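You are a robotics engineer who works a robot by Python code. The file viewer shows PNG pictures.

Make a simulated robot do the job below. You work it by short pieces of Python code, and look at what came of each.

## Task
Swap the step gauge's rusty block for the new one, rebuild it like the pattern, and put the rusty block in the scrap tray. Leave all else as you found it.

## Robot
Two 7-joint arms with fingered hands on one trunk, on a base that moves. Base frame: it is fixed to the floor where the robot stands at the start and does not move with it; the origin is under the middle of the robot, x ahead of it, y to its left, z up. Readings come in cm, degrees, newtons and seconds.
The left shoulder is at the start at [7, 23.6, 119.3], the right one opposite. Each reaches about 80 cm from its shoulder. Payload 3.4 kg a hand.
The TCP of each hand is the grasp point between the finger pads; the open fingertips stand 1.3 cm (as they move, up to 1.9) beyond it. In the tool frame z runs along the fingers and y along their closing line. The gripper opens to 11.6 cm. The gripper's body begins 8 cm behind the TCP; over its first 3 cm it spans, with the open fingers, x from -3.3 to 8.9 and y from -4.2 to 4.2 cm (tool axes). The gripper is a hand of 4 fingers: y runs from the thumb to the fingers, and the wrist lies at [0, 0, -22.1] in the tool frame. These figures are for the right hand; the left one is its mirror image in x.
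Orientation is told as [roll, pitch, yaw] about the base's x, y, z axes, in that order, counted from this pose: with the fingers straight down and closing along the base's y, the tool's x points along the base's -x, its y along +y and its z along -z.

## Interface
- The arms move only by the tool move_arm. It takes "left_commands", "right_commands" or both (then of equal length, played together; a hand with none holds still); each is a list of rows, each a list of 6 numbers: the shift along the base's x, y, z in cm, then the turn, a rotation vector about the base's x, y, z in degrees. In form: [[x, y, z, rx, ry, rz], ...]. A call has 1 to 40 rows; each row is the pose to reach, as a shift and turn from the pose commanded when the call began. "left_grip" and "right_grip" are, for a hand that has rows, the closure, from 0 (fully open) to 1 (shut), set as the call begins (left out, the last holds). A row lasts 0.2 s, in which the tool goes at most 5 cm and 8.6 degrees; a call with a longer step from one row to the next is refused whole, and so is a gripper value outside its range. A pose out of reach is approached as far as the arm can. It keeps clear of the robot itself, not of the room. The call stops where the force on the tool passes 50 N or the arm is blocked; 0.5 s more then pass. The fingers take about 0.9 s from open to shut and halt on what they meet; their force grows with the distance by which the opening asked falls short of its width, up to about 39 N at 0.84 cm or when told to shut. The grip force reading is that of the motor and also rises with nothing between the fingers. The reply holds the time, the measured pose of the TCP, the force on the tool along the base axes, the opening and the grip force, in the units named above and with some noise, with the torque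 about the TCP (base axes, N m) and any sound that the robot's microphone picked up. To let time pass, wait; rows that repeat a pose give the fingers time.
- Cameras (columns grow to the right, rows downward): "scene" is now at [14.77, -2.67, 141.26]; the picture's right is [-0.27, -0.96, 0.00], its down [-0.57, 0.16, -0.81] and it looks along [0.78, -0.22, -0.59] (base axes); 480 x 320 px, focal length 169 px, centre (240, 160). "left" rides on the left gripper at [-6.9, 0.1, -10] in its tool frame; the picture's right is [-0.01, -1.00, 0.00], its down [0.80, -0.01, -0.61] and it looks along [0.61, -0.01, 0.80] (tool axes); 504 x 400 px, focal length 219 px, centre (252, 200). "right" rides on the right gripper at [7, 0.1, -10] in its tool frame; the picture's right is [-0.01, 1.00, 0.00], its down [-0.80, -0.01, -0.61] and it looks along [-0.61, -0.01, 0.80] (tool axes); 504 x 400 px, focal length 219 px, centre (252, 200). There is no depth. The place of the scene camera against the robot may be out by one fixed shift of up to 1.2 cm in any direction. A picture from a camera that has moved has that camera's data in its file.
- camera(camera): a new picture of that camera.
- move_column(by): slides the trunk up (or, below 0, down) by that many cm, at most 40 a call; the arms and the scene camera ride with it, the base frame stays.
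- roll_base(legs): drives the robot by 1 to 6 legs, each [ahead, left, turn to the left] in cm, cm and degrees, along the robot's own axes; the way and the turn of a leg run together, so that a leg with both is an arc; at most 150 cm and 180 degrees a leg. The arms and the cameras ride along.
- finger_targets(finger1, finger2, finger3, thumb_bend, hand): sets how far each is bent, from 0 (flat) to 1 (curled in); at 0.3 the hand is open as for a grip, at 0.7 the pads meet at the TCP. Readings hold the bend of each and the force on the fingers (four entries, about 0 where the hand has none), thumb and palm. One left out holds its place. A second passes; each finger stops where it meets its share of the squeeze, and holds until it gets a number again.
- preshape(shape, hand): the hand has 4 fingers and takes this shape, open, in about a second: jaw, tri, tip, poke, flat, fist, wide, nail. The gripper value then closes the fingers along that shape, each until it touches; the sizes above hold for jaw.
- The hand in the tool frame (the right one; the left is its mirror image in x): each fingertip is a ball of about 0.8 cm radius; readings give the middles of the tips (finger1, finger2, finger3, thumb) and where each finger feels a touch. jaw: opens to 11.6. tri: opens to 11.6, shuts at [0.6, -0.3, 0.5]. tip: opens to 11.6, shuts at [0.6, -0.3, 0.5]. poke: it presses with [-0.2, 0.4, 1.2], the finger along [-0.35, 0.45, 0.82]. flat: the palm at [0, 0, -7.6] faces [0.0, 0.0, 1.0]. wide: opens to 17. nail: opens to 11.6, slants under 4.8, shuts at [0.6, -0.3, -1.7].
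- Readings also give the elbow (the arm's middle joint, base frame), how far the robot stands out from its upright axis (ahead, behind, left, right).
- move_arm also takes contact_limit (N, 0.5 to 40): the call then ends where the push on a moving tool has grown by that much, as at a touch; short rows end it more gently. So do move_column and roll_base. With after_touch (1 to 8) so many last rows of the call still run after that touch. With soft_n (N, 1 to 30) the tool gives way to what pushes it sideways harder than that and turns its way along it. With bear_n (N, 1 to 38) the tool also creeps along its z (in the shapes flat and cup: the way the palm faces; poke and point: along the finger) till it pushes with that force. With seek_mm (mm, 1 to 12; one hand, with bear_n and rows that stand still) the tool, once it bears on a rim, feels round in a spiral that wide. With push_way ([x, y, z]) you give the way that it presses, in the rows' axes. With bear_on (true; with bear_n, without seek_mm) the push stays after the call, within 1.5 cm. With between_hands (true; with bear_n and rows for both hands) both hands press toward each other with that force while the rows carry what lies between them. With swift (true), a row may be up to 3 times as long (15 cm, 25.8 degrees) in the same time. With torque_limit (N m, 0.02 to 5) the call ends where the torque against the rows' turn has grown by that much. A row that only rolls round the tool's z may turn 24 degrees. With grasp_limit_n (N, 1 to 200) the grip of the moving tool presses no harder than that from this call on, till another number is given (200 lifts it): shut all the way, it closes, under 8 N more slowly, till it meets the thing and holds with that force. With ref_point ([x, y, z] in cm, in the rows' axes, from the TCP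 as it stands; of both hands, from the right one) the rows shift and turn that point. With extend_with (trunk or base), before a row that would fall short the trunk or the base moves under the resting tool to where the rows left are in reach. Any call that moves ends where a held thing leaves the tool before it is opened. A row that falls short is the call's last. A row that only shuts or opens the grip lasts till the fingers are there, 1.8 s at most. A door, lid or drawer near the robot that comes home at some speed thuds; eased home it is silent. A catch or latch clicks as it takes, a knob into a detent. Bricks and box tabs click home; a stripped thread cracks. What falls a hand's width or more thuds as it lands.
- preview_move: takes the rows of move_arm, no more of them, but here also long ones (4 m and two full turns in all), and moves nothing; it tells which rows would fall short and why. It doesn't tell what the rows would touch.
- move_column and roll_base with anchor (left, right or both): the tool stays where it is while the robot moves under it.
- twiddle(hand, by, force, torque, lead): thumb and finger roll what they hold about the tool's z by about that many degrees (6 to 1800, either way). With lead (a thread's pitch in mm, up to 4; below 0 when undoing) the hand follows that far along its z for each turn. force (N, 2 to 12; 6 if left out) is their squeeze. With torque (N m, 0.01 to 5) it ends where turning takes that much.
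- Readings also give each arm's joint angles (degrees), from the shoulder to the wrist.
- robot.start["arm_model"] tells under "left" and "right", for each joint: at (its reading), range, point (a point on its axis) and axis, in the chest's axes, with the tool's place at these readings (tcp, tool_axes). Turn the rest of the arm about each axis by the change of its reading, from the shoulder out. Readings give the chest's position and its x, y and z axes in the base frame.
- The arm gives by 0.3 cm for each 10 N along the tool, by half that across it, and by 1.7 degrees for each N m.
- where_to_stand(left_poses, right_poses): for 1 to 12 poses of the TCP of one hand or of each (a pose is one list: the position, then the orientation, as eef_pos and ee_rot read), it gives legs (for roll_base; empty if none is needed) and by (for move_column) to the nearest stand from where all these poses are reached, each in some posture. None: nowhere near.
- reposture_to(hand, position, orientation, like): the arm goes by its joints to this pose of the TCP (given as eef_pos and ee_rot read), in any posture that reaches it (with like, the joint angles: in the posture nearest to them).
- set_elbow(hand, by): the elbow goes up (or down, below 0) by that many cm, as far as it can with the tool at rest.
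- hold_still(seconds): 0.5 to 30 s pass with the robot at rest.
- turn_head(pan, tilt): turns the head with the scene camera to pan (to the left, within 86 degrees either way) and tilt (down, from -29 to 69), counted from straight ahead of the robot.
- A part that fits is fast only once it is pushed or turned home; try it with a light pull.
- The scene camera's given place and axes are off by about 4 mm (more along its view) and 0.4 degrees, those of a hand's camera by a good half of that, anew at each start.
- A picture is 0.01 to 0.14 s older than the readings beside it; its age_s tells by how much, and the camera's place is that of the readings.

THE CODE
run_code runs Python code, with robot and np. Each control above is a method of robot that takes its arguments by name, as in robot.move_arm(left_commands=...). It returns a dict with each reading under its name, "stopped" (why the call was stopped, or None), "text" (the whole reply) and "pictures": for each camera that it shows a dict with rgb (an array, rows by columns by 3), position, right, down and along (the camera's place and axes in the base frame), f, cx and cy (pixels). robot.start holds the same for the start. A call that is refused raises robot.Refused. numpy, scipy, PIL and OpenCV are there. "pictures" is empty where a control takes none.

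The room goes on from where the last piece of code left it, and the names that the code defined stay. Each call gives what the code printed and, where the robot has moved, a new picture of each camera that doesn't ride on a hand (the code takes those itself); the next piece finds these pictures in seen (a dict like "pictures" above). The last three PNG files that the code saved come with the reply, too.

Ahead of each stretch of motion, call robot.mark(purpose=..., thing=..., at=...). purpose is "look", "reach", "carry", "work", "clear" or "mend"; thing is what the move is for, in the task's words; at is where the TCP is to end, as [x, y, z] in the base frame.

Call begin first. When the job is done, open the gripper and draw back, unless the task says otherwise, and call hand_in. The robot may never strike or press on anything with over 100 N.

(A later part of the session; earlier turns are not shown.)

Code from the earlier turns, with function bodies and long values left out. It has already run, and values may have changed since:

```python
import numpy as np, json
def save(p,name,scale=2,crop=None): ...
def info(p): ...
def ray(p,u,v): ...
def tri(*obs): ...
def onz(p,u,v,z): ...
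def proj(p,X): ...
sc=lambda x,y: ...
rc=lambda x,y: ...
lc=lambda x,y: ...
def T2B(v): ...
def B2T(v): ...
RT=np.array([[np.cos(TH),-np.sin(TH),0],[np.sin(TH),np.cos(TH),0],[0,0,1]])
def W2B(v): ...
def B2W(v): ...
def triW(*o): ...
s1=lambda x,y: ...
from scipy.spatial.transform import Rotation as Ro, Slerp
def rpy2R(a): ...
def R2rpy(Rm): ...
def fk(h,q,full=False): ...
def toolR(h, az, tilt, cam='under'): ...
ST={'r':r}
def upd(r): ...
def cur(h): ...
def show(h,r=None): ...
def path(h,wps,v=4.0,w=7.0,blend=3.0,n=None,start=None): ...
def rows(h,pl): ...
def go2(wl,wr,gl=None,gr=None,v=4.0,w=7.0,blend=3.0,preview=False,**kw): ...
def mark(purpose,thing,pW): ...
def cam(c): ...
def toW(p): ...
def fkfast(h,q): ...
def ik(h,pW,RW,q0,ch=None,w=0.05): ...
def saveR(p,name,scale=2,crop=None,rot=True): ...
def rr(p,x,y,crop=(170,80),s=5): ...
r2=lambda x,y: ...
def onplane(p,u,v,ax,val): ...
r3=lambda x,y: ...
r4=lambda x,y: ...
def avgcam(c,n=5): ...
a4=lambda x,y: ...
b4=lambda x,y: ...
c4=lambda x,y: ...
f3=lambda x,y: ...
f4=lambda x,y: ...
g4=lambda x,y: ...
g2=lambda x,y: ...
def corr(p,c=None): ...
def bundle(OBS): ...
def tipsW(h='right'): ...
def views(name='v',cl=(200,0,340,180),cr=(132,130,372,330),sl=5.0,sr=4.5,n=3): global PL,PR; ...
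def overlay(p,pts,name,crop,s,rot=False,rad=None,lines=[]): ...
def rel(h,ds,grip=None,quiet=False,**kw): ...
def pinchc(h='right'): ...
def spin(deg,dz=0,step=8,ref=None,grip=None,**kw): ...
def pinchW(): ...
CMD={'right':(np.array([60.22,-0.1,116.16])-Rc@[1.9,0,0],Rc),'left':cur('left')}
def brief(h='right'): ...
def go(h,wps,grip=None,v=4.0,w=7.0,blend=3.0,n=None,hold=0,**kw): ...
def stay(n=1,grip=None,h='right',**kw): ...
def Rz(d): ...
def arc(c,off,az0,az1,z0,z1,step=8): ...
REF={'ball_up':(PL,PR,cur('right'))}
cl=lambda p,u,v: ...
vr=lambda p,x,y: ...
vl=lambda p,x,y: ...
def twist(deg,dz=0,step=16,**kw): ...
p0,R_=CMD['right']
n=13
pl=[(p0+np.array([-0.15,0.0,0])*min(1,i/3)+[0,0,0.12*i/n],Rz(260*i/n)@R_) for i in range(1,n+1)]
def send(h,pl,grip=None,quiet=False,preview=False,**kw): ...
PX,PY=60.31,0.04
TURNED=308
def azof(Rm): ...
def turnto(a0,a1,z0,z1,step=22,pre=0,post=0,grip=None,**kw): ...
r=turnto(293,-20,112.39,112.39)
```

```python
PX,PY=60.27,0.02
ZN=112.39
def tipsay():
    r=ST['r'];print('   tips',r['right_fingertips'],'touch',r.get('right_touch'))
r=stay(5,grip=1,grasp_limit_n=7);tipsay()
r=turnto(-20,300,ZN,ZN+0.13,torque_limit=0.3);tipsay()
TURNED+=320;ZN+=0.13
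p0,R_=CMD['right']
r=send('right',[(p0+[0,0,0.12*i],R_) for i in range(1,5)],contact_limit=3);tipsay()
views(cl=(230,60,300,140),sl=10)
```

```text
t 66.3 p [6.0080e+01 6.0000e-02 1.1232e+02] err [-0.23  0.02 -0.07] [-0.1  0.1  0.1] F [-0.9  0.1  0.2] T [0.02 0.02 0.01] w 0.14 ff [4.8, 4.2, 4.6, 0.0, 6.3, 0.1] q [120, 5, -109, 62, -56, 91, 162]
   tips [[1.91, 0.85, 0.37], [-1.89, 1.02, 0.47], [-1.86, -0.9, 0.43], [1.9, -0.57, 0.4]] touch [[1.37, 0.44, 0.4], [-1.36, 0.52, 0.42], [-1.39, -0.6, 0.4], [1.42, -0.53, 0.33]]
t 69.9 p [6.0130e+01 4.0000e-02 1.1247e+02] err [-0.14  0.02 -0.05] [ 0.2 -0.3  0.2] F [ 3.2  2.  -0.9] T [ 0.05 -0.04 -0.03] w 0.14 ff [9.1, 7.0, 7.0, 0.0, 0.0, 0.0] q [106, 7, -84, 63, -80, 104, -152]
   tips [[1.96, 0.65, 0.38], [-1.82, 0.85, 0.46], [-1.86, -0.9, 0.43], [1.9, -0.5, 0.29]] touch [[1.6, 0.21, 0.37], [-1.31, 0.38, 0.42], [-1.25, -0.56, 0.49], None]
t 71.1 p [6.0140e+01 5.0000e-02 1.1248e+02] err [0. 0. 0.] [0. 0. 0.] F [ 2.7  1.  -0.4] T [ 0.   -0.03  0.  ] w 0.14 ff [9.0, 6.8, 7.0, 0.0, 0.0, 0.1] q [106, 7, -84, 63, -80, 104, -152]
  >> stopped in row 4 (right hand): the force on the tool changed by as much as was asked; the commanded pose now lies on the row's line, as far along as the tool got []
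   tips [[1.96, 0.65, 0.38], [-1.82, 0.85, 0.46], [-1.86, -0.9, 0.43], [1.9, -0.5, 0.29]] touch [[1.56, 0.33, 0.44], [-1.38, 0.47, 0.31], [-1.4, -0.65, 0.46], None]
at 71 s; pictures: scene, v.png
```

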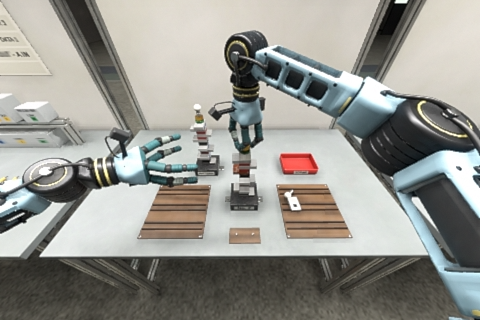

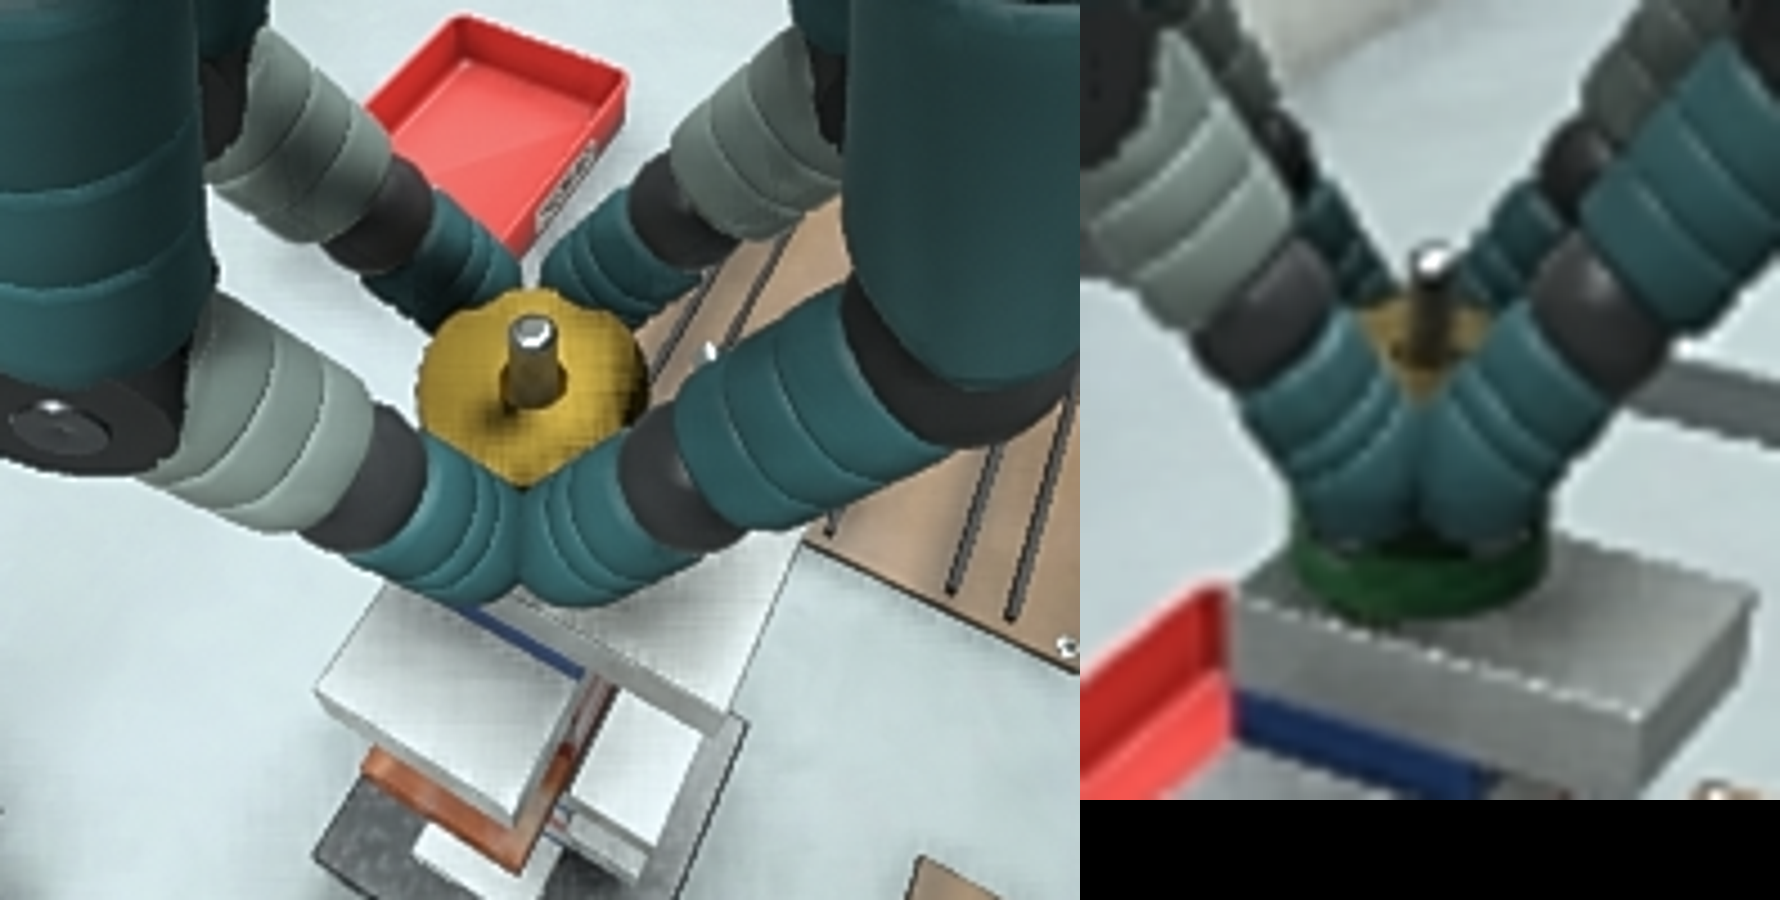

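```python
CMD['right']=(np.array([60.13,0.12,112.5]),toolR('right',300,0));PX,PY=60.22,0.12
def send(h,pl,grip=None,quiet=False,preview=False,**kw):
    p0,Rm0=CMD[h];rw=[];prev=np.zeros(3)
    for p,Rm in pl:
        v=Ro.from_matrix(Rm@Rm0.T).as_rotvec(degrees=True);a=np.linalg.norm(v)
        if a>1e-6:
            v=min([v,v*(a-360)/a],key=lambda x:np.linalg.norm(x-prev))
        prev=v;rw.append(np.r_[RT@(np.array(p)-p0),RT@v].round(4).tolist())
    if preview: t=robot.preview_move(**{h+'_commands':rw})['text'];print(t.split('\n')[0]);return 'fall short' not in t
    a={h+'_commands':rw}
    if grip is not None:a[h+'_grip']=grip
    r=upd(robot.move_arm(**a,**kw))
    if r['stopped'] and "row's line" in r['stopped']:
        pm,Rmm=cur(h);full=[(p0,Rm0)]+list(pl);best=None
        import re;k=int(re.search(r'row (\d+)',r['stopped']).group(1))
        for i in range(max(0,k-4),min(k,len(pl))):
            A,B=np.array(full[i][0]),np.array(full[i+1][0]);sl=Slerp([0,1],Ro.from_matrix([full[i][1],full[i+1][1]]))
            for s in np.linspace(0,1,21):
                X=A+s*(B-A);Rx=sl(s).as_matrix();c=np.linalg.norm(X-pm)+0.05*np.degrees(Ro.from_matrix(Rx@Rmm.T).magnitude())
                if best is None or c<best[0]:best=(c,X,Rx)
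        CMD[h]=best[1:]
    elif r['stopped'] or 'bear_n' in kw or 'soft_n' in kw: CMD[h]=cur(h)
    else: CMD[h]=(np.array(pl[-1][0],float),pl[-1][1])
    if not quiet: brief(h)
    return r
def undo_stroke():
    global ZN,TURNED
    stay(1,grip=0.80,quiet=True)
    turnto(300,-20,ZN,ZN,quiet=True)
    stay(5,grip=1,grasp_limit_n=6)
    r=turnto(-20,300,ZN,ZN+0.125,torque_limit=0.3)
    if r['stopped']: return 'odd'
    TURNED+=320;ZN+=0.125
    p0,R_=CMD['right']
    r=send('right',[(p0+[0,0,0.12*i],R_) for i in range(1,5)],contact_limit=3);tipsay()
    return 'on' if r['stopped'] else 'free'
for k in range(3):
    s=undo_stroke();print(k,s,TURNED,ZN)
    if s!='on':break
views(cl=(230,60,300,140),sl=10)
```

```text
t 77.7 p [6.0150e+01 7.0000e-02 1.1261e+02] err [-0.07 -0.05  0.09] [0.2 0.2 0.2] F [-0.4  0.6  0.1] T [ 0.   -0.01  0.01] w 0.49 ff [6.1, 5.1, 5.1, 0.1, 4.6, 0.1] q [117, 5, -104, 61, -61, 94, 164]
t 81.3 p [6.017e+01 2.000e-02 1.127e+02] err [-0.05 -0.1   0.06] [-0.  -0.4 -0.4] F [ 1.8 -1.2  1.2] T [ 0.01 -0.01 -0.01] w 0.42 ff [6.4, 6.0, 6.1, 0.0, 5.5, 0.0] q [105, 6, -82, 62, -82, 105, -152]
t 82.5 p [6.0180e+01 3.0000e-02 1.1272e+02] err [-0.04 -0.09  0.  ] [-0.1 -0.4 -0.5] F [ 1.9 -0.3  0.2] T [ 0.02 -0.   -0.05] w 0.41 ff [6.0, 5.7, 6.3, 0.1, 5.5, 0.0] q [105, 6, -82, 62, -82, 105, -152]
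  >> stopped in row 4 (right hand): the force on the tool changed by as much as was asked; the commanded pose now lies on the row's line, as far along as the tool got []
   tips [[1.89, 0.84, 0.41], [-1.78, 0.58, 0.4], [-1.88, -0.83, 0.37], [1.92, -0.86, 0.46]] touch [[1.37, 0.49, 0.31], [-1.43, 0.23, 0.4], [-1.38, -0.53, 0.39], [1.35, -0.53, 0.34]]
0 on 948 112.645
t 89.0 p [6.0220e+01 4.0000e-02 1.1256e+02] err [ 0.   -0.08 -0.08] [ 0.4  0.1 -0.1] F [-0.7 -0.2  0.2] T [0.02 0.03 0.06] w 0.14 ff [6.3, 5.6, 7.4, 0.1, 7.7, 0.0] q [115, 6, -100, 62, -65, 96, 165]
t 92.6 p [6.009e+01 5.000e-02 1.126e+02] err [-0.13 -0.07 -0.17] [ 0.2  0.1 -0.2] F [ 1.5  1.9 -2.7] T [ 0.01 -0.01 -0.04] w 0.02 ff [8.0, 8.9, 5.3, 0.1, 9.7, 0.1] q [104, 6, -80, 62, -83, 106, -152]
t 93.8 p [6.0090e+01 6.0000e-02 1.1259e+02] err [-0.13 -0.06 -0.18] [ 0.2  0.1 -0.4] F [ 0.6  0.4 -0.9] T [ 0.    0.   -0.05] w 0.02 ff [7.4, 9.0, 6.2, 0.0, 9.3, 0.0] q [104, 6, -81, 62, -83, 106, -152]
  >> stopped in row 3 (right hand): the force on the tool changed by as much as was asked; the commanded pose now lies on the row's line, as far along as the tool got []
   tips [[1.86, 0.82, 0.32], [-1.83, 0.5, 0.3], [-1.94, -0.58, 0.38], [2.03, -0.51, 0.39]] touch [[1.36, 0.63, 0.38], [-1.33, 0.27, 0.31], [-1.27, -0.39, 0.44], [1.52, -0.25, 0.42]]
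1 on 1268 112.77
t 100.6 p [6.0210e+01 1.0000e-02 1.1265e+02] err [-0.01 -0.11 -0.12] [-0.1  0.1  0.1] F [-0.3  0.5  0.3] T [ 0.    0.02 -0.02] w 0.17 ff [9.1, 6.4, 7.9, 0.1, 4.7, 0.1] q [112, 6, -96, 62, -69, 98, 166]
t 104.3 p [ 6.0280e+01 -1.1000e-01  1.1281e+02] err [ 0.06 -0.23 -0.08] [-0.  -0.1 -0.2] F [2.2 2.1 1.2] T [-0.01 -0.   -0.02] w 0.1 ff [10.0, 6.5, 9.7, 0.0, 4.5, 0.0] q [103, 6, -80, 62, -84, 106, -152]
t 105.7 p [ 6.0050e+01 -2.0000e-02  1.1336e+02] err [-0.17 -0.14 -0.02] [ 0.1 -0.2 -0.2] F [ 0.8 -0.5 -1.3] T [-0.03  0.01  0.02] w 0.1 ff [9.5, 6.3, 10.6, 0.0, 4.7, 0.1] q [104, 6, -79, 61, -84, 107, -152]
   tips [[1.89, 0.54, 0.31], [-1.91, 0.61, 0.41], [-1.95, -0.85, 0.39], [1.98, -0.75, 0.33]] touch [[1.36, 0.39, 0.46], [-1.41, 0.32, 0.45], [-1.46, -0.57, 0.38], [1.38, -0.46, 0.32]]
2 free 1588 112.895
at 106 s; pictures: scene, v.png
```

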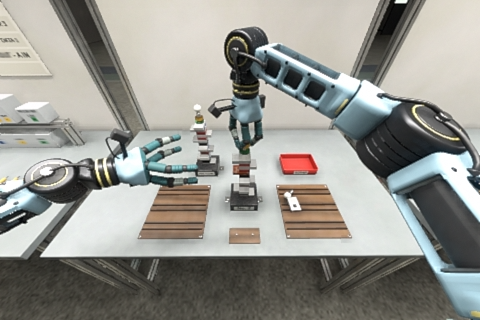

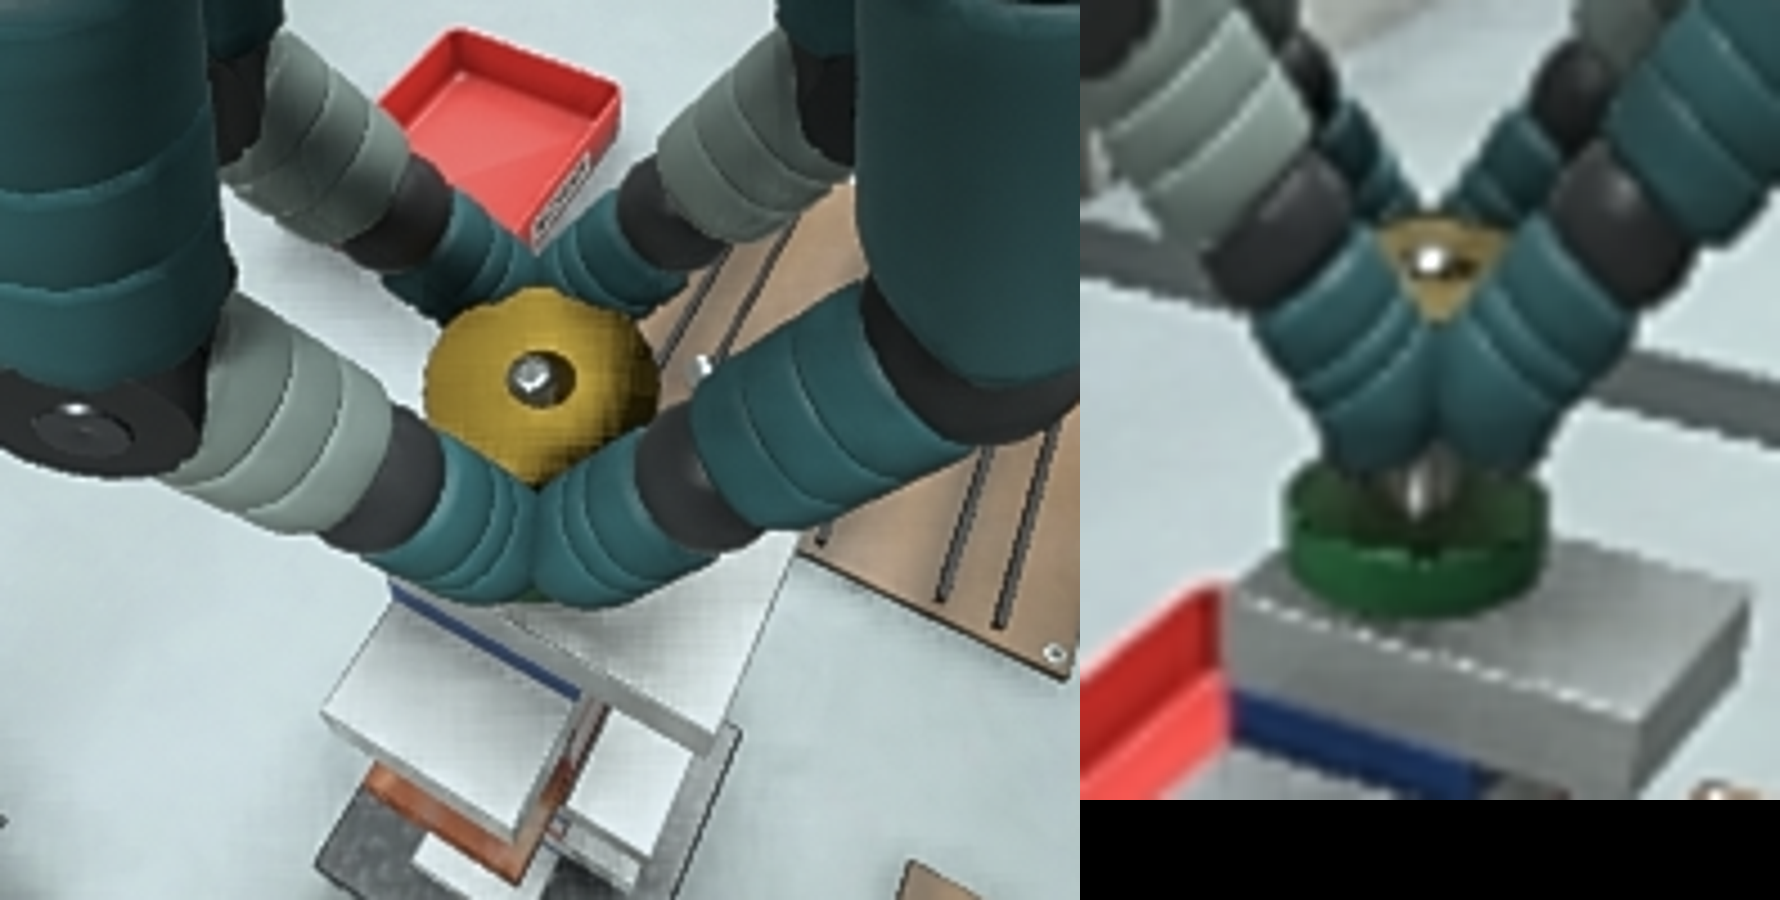

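```python
REF['nut_up']=(PL,PR,cur('right'))
mark('carry','brass nut to its parking pin',[46.18,-2.58,88])
R3_=toolR('right',300,0);R27=toolR('right',270,0)
p0=CMD['right'][0]
pl=[(p0+[0,0,0.7*i],R3_) for i in range(1,5)]
pl+=path('right',[([58,0,117.2],toolR('right',295,0)),([50,-2,114],toolR('right',280,0)),([46.18,-2.55,100],R27),([46.18,-2.55,89.4],R27)],v=3.2,start=pl[-1])
if send('right',pl,preview=True):
    r=send('right',pl+[pl[-1]]);tipsay()
    views(cl=(290,190,380,300),sl=8)
```

```text
every row is in reach
t 110.4 p [46.24 -2.65 89.44] err [ 0.06 -0.1   0.04] [-0.1 -0.1 -0.2] F [-0.1  0.1  0. ] T [ 0.02 -0.02  0.  ] w 0.11 ff [10.5, 6.6, 11.8, 0.0, 4.7, 0.0] q [90, 24, -103, 111, -95, 78, -93]
   tips [[1.89, 0.54, 0.31], [-1.91, 0.61, 0.41], [-1.95, -0.85, 0.39], [1.98, -0.75, 0.33]] touch [[1.43, 0.25, 0.41], [-1.53, 0.25, 0.34], [-1.35, -0.5, 0.39], [1.38, -0.49, 0.25]]
at 110 s; pictures: scene, v.png
```

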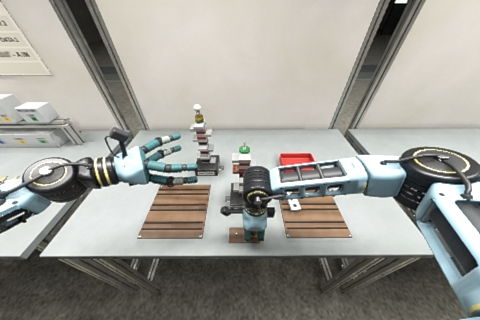

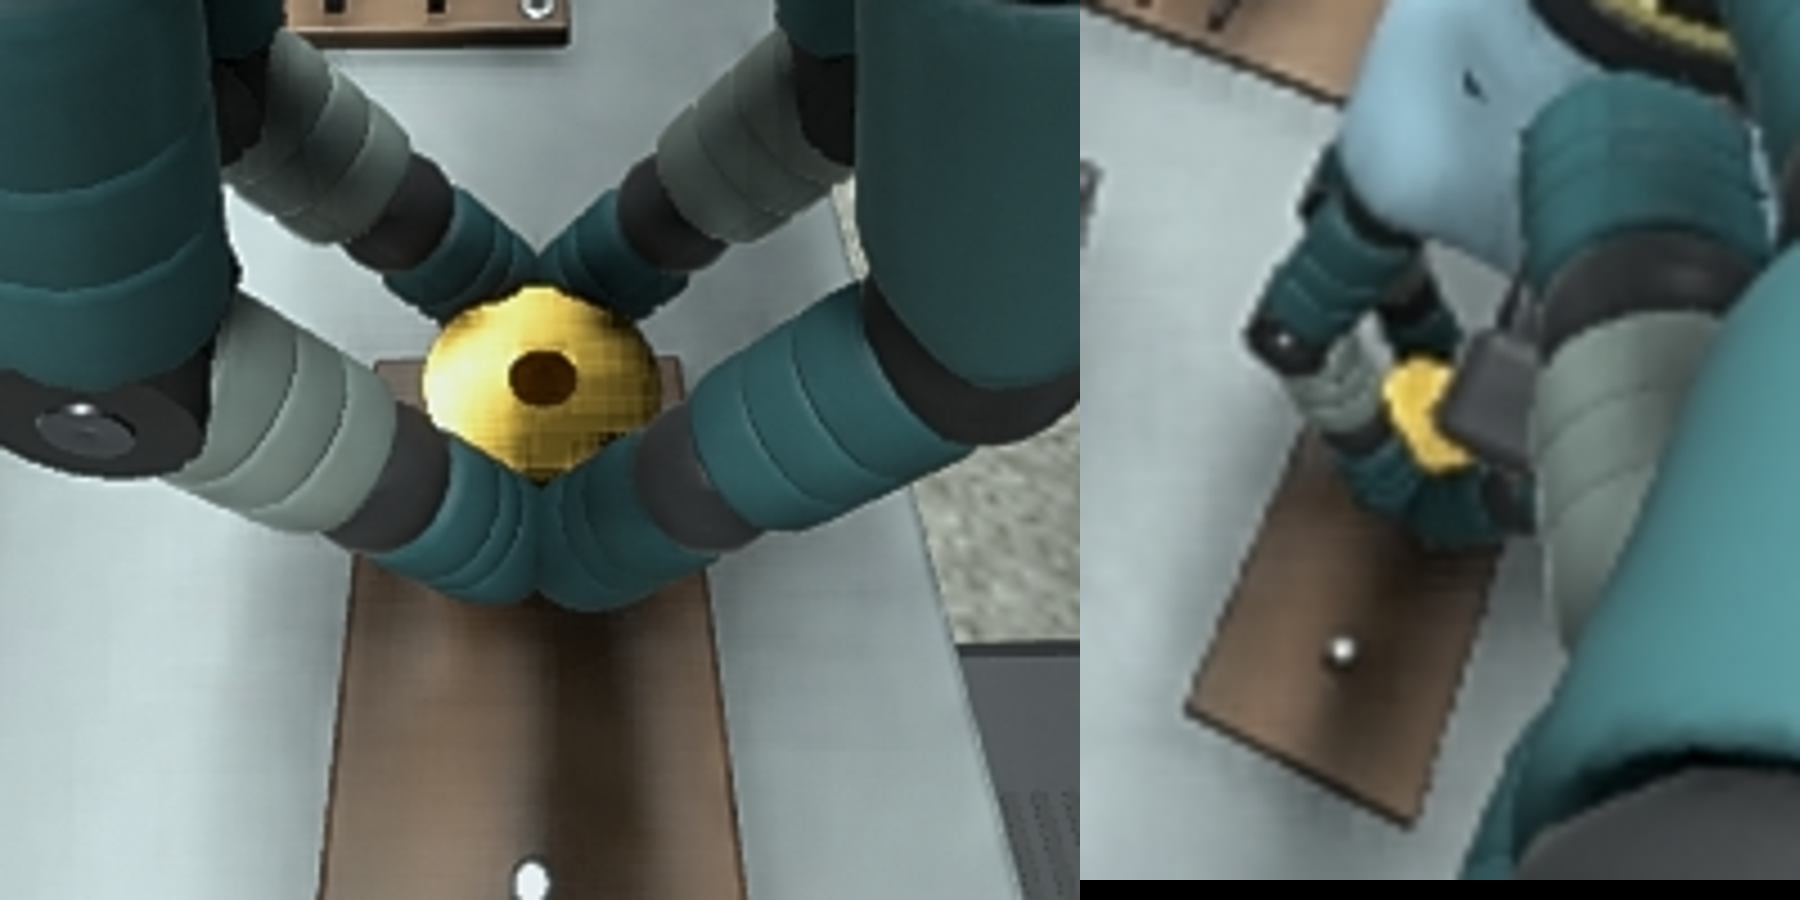

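```python
p,Rm=cur('right')
nutc=onplane(*vr(PR,543,378),2,p[2]+0.08);pinL=onplane(*vr(PR,531,882),2,87.35)
c1=onplane(*vr(PR,378,363),2,86.45);c2=onplane(*vr(PR,680,360),2,86.45)
print(nutc,pinL,c1,c2)
tg=np.array([(pinL[0]+(c1[0]+c2[0])/2)/2,((pinL[1]-5.25)+((c1[1]+c2[1])/2+2.39))/2]);d=tg-nutc[:2];print(tg,d)
```

```text
[45.87 -2.72 89.52] [46.1   2.5  87.35] [48.55 -5.12 86.45] [43.57 -5.1  86.45]
[46.08  -2.735] [ 0.21  -0.015]
at 110 s; pictures: none, as the robot has not moved
```

```python
p0,R_=CMD['right'];p1=p0+[0.21,-0.02,0]
pl=[(p1+[0,0,-0.15],R_),(p1+[0,0,-0.4],R_)]+[(p1+[0,0,-0.4-0.21*i],R_) for i in range(1,6)]
r=send('right',pl,contact_limit=3);tipsay()
views(cl=(290,190,380,300),sl=8)
```

```text
t 112.1 p [46.5  -2.66 87.96] err [ 0.11 -0.09  0.01] [-0.1 -0.1 -0.2] F [-0.6 -0.3  1.6] T [-0.04 -0.01  0.03] w 0.11 ff [10.5, 6.4, 14.0, 0.0, 4.7, 0.0] q [88, 24, -105, 110, -97, 76, -93]
   tips [[1.97, 0.36, 0.39], [-1.91, 0.61, 0.41], [-1.95, -0.85, 0.39], [1.98, -0.75, 0.33]] touch [[1.46, 0.31, 0.41], [-1.43, 0.3, 0.42], [-1.53, -0.58, 0.57], [1.36, -0.51, 0.28]]
at 112 s; pictures: scene, v.png
```

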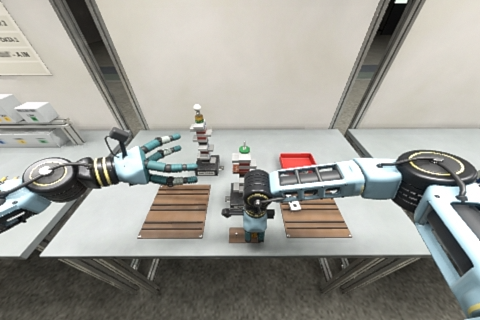

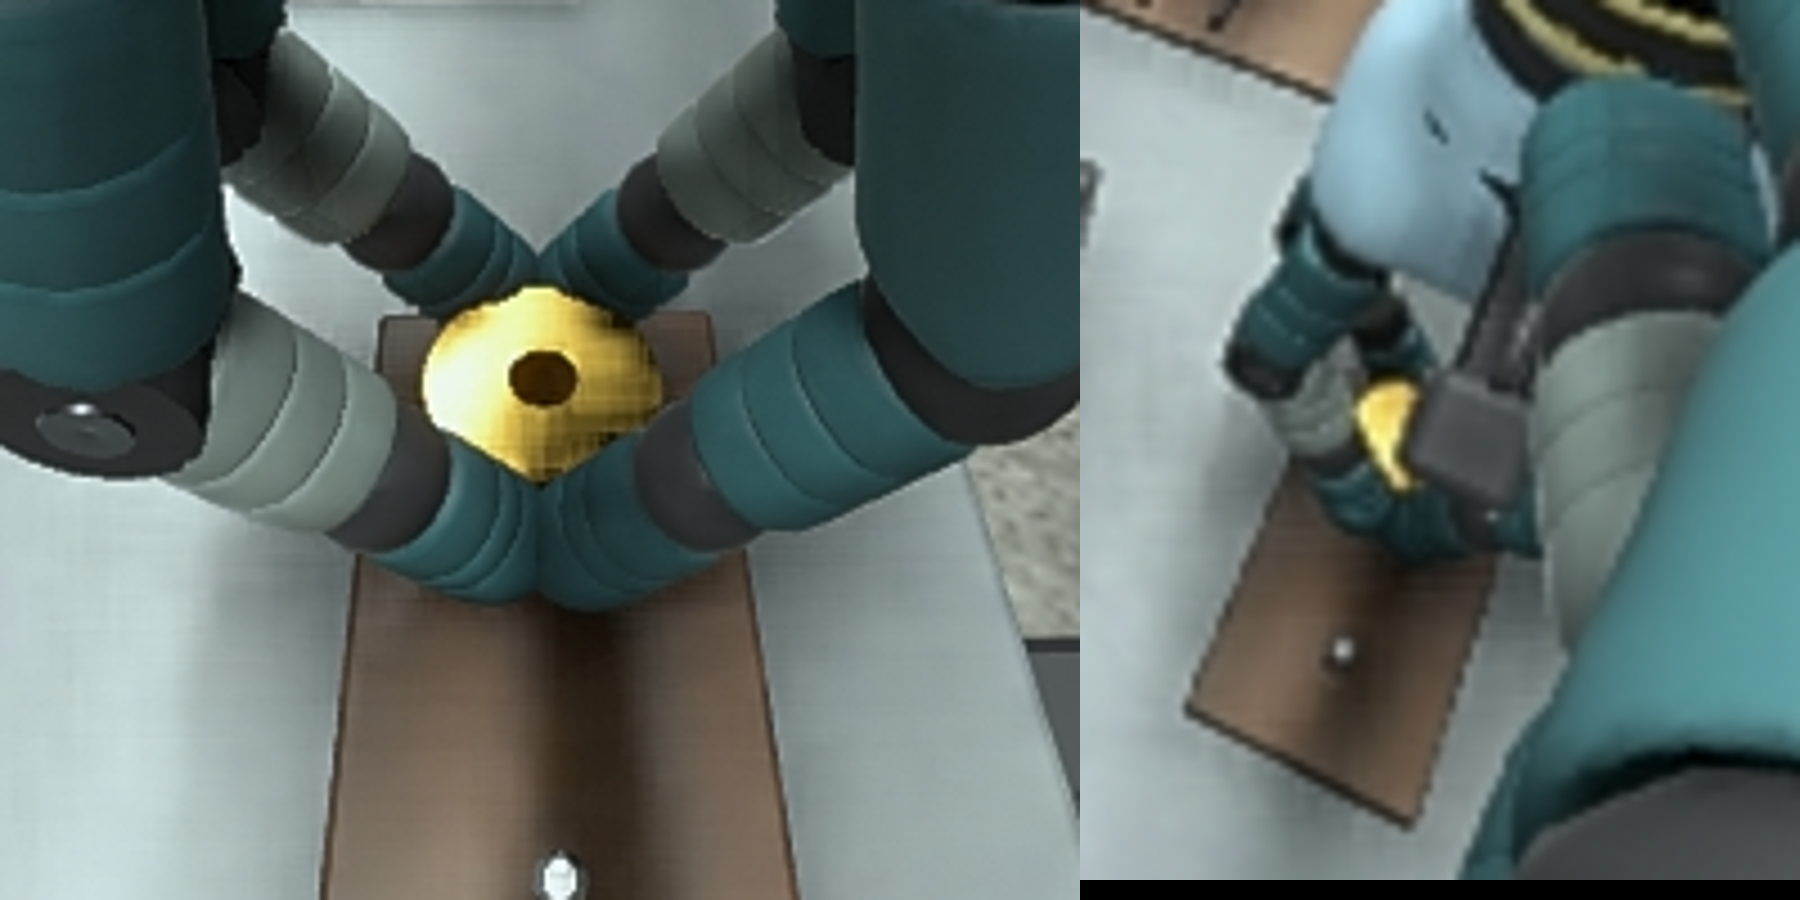

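```python
PARK={'nut':(CMD['right'],cur('right'),PR)}
mark('clear','brass nut',[46.4,-2.6,100])
r=stay(2,grip=0.76,quiet=True)
p0=CMD['right'][0]
R18=toolR('right',180,0)
XF=PX-1.0
pl=path('right',[(p0+[0,0,4],R27)],v=2.0,start=CMD['right'])
r=send('right',pl);tipsay()
views('v0',cl=(290,190,380,300),sl=8)
mark('reach','top block with the green ring',[XF,0.05,110.0])
wp=[([46.6,-2.6,108],R27),([50,-2,116],toolR('right',240,0)),([XF,0.08,117],toolR('right',188,0)),([XF,0.08,113.0],R18)]
if go('right',wp,preview=True):
    r=go('right',wp,grip=0.58,hold=1)
    views()
```

```text
t 115.0 p [46.38 -2.74 91.8 ] err [-0.01 -0.17 -0.15] [-0.1 -0.1 -0.2] F [-1.1 -0.5  0.7] T [ 0.    0.02 -0.05] w 2.81 ff [0.0, 0.0, 0.0, 0.0, 0.1, 0.0] q [92, 26, -101, 112, -93, 80, -93]
   tips [[1.9, 2.23, 0.43], [-1.94, 2.21, 0.43], [-1.9, -2.2, 0.51], [1.74, -2.21, 0.51]] touch None
every row is in reach
t 119.6 p [ 5.9250e+01 -7.0000e-02  1.1287e+02] err [ 0.03 -0.15 -0.13] [-0.1  0.  -0.2] F [ 0.3 -0.8  0.1] T [-0.    0.01  0.04] w 4.82 ff [0.1, 0.0, 0.0, 0.0, 0.1, 0.0] q [112, 8, -94, 65, -69, 98, -32]
at 120 s; pictures: scene, v0.png, v.png
```

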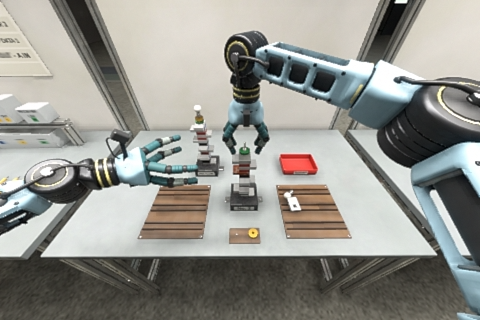

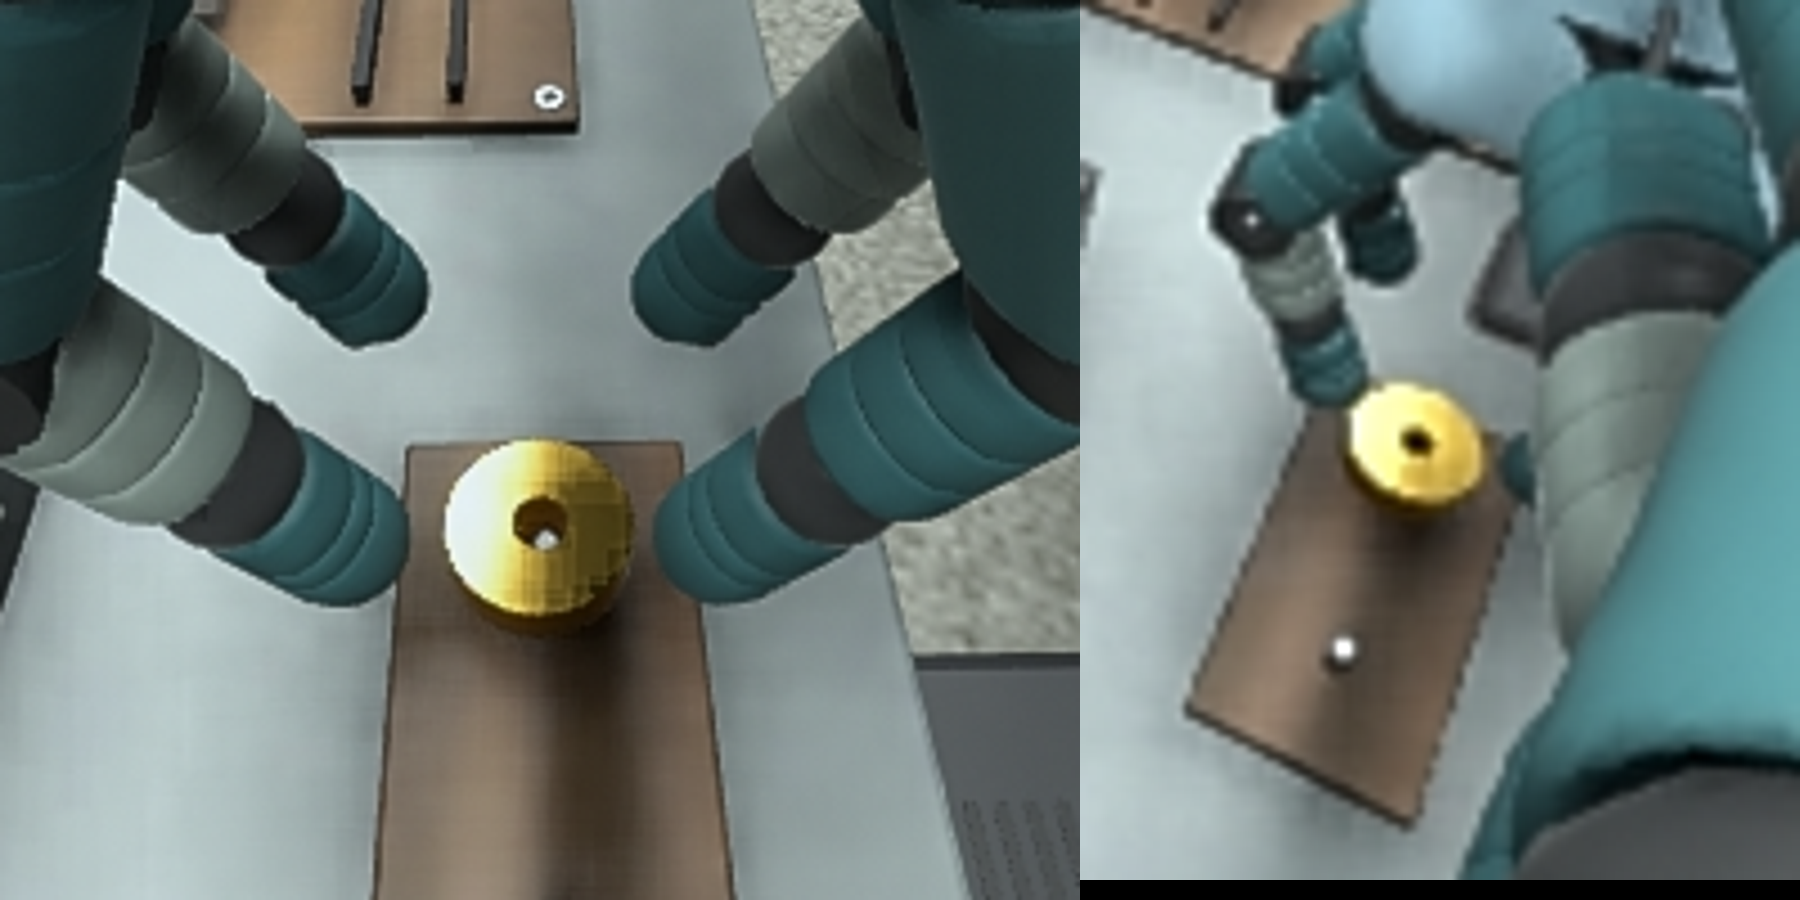

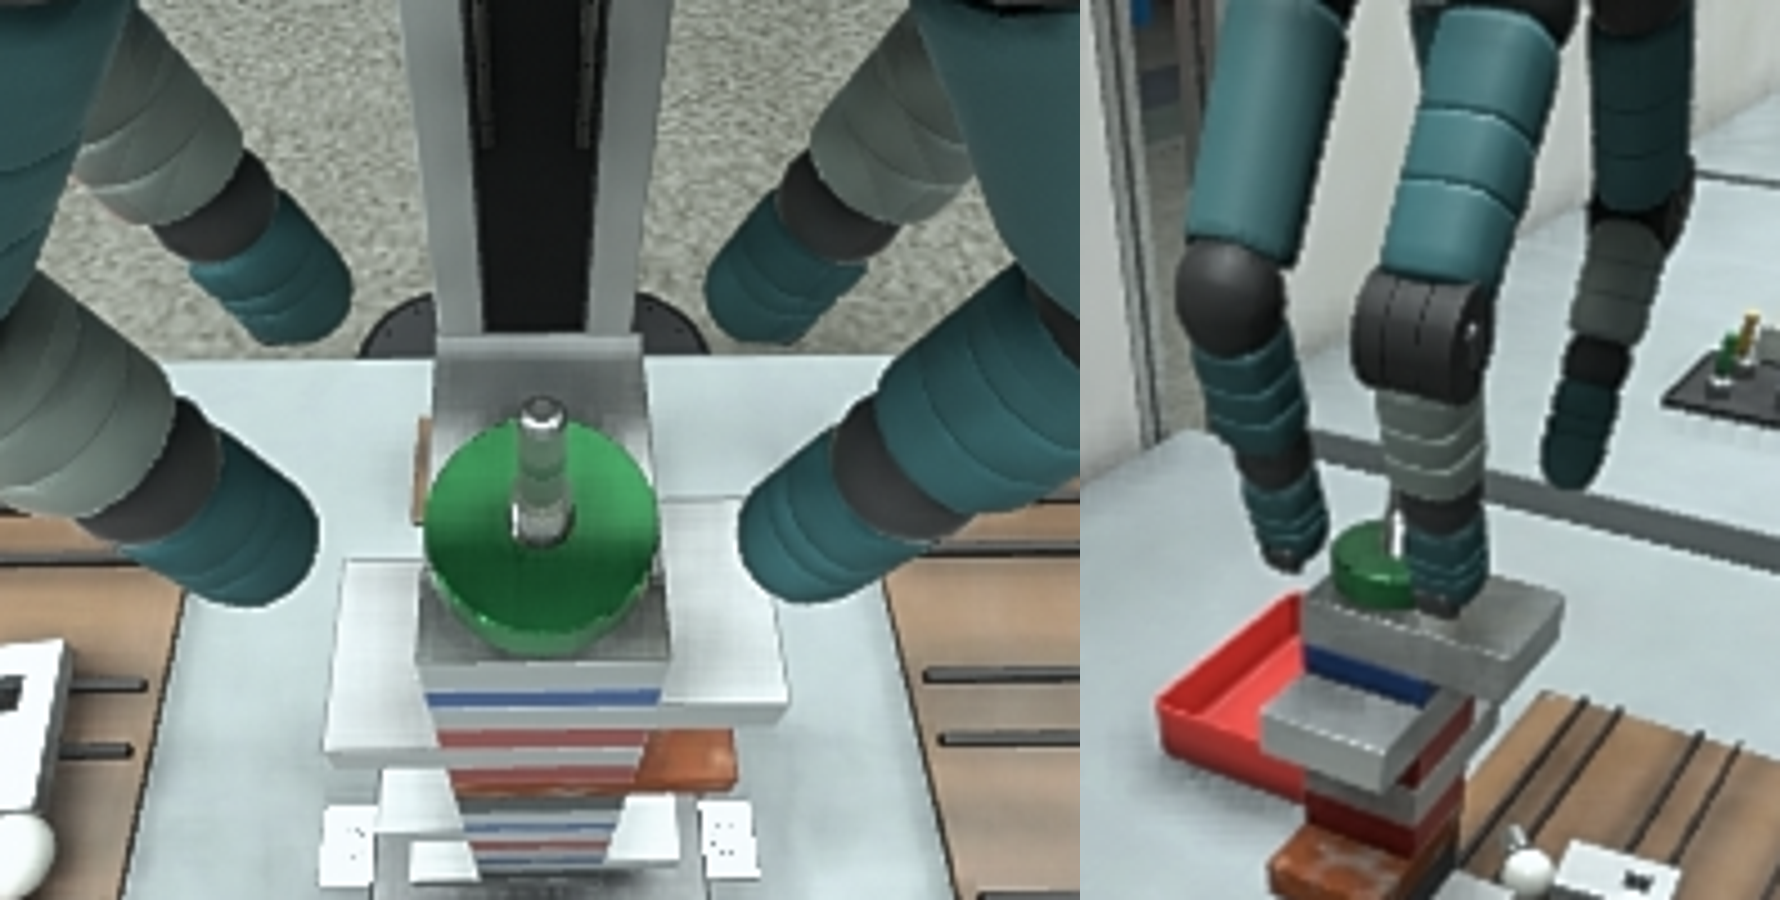

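```python
print([onplane(*vr(PR,x,y),2,110.0) for x,y in ((437,336),(642,335),(416,660),(668,658))],onplane(*vr(PR,542,409),2,113.7))
GF=np.array([59.2,0.18,110.05])
r=go('right',[(GF,R18)],v=1.2,hold=1)
r=stay(5,grip=1,grasp_limit_n=16);tipsay()
views('v0')
GRIP={'F':dict(cmd=CMD['right'],cur=cur('right'),PR=PR,PL=PL)}
```

```text
[array([ 56.39,  -1.55, 110.  ]), array([ 56.41,   1.85, 110.  ]), array([ 61.72,  -1.55, 110.  ]), array([ 61.74,   1.79, 110.  ])] [ 60.14   0.13 113.7 ]
t 121.1 p [5.9200e+01 4.0000e-02 1.0999e+02] err [-0.   -0.14 -0.06] [-0.2  0.  -0.2] F [ 0.  -0.4 -0.6] T [ 0.04 -0.04  0.03] w 4.82 ff [0.1, 0.0, 0.0, 0.0, 0.1, 0.0] q [111, 9, -98, 68, -69, 94, -31]
t 122.9 p [5.9410e+01 9.0000e-02 1.0998e+02] err [ 0.21 -0.09 -0.07] [-0.2  0.  -0.1] F [0.  0.6 0. ] T [0.01 0.01 0.03] w 2.9 ff [13.4, 14.4, 14.3, 0.0, 15.4, 0.0] q [111, 9, -98, 68, -69, 94, -31]
   tips [[1.9, 2.38, 0.44], [-1.91, 2.27, 0.36], [-1.94, -2.07, 0.51], [1.77, -2.09, 0.41]] touch [[1.92, 1.74, 0.37], [-1.85, 1.82, 0.34], [-1.85, -1.64, 0.56], [1.8, -1.62, 0.4]]
at 123 s; pictures: scene, v0.png
```

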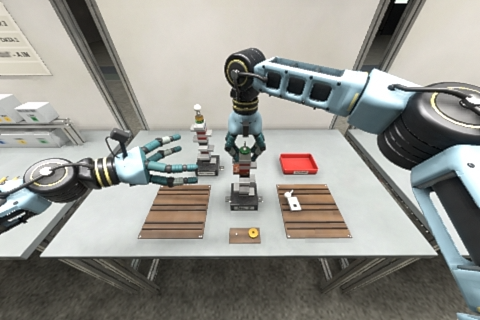

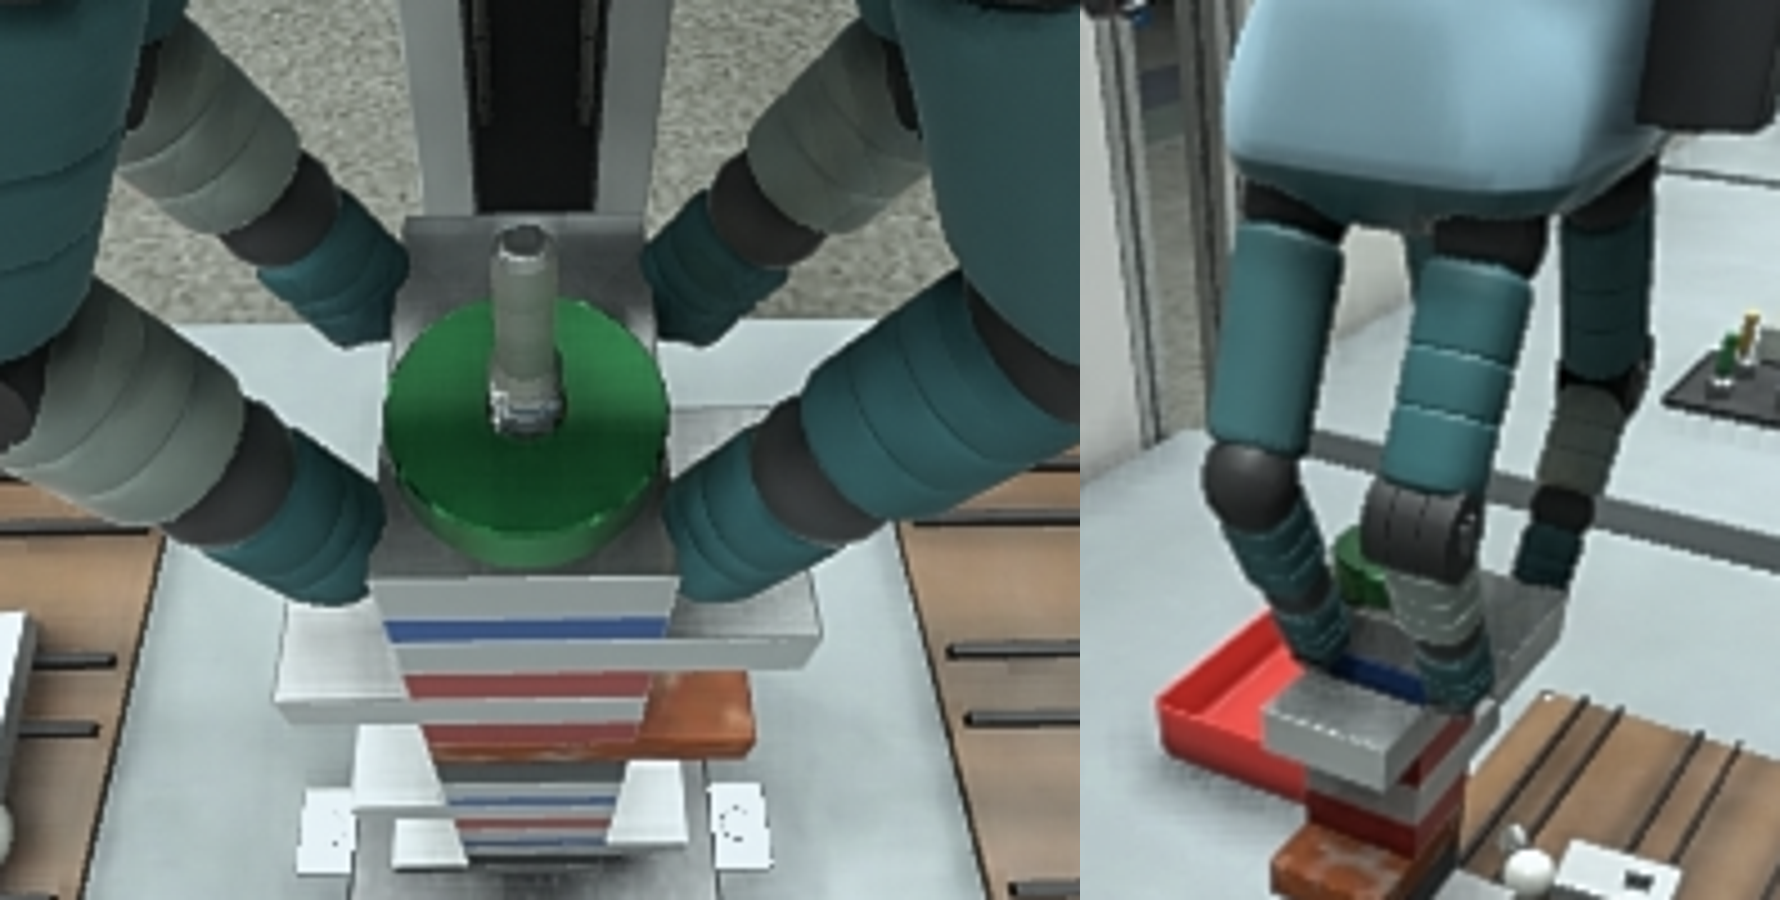

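```python
mark('carry','top block with the green ring',[63.3,-29,88.7])
def lift(h_,step=0.5,lim=8):
    p0,R_=CMD['right'];n=int(np.ceil(h_/step))
    return send('right',[(p0+[0,0,h_*i/n],R_) for i in range(1,n+1)],contact_limit=lim)
r=lift(5.6);tipsay()
views()
GRIP['F']['up']=dict(cmd=CMD['right'],cur=cur('right'),PR=PR,PL=PL)
```

```text
t 126.1 p [ 59.31   0.15 115.53] err [ 0.11 -0.03 -0.12] [-0.1  0.  -0.1] F [-0.1 -0.3 -1.3] T [0.02 0.01 0.03] w 2.9 ff [14.3, 14.7, 13.8, 0.0, 15.1, 0.1] q [116, 6, -95, 61, -67, 101, -34]
   tips [[1.9, 2.38, 0.44], [-1.91, 2.27, 0.36], [-1.94, -2.07, 0.51], [1.77, -2.09, 0.41]] touch [[1.89, 1.8, 0.45], [-1.88, 1.79, 0.5], [-1.9, -1.62, 0.51], [1.8, -1.62, 0.41]]
at 126 s; pictures: scene, v.png
```

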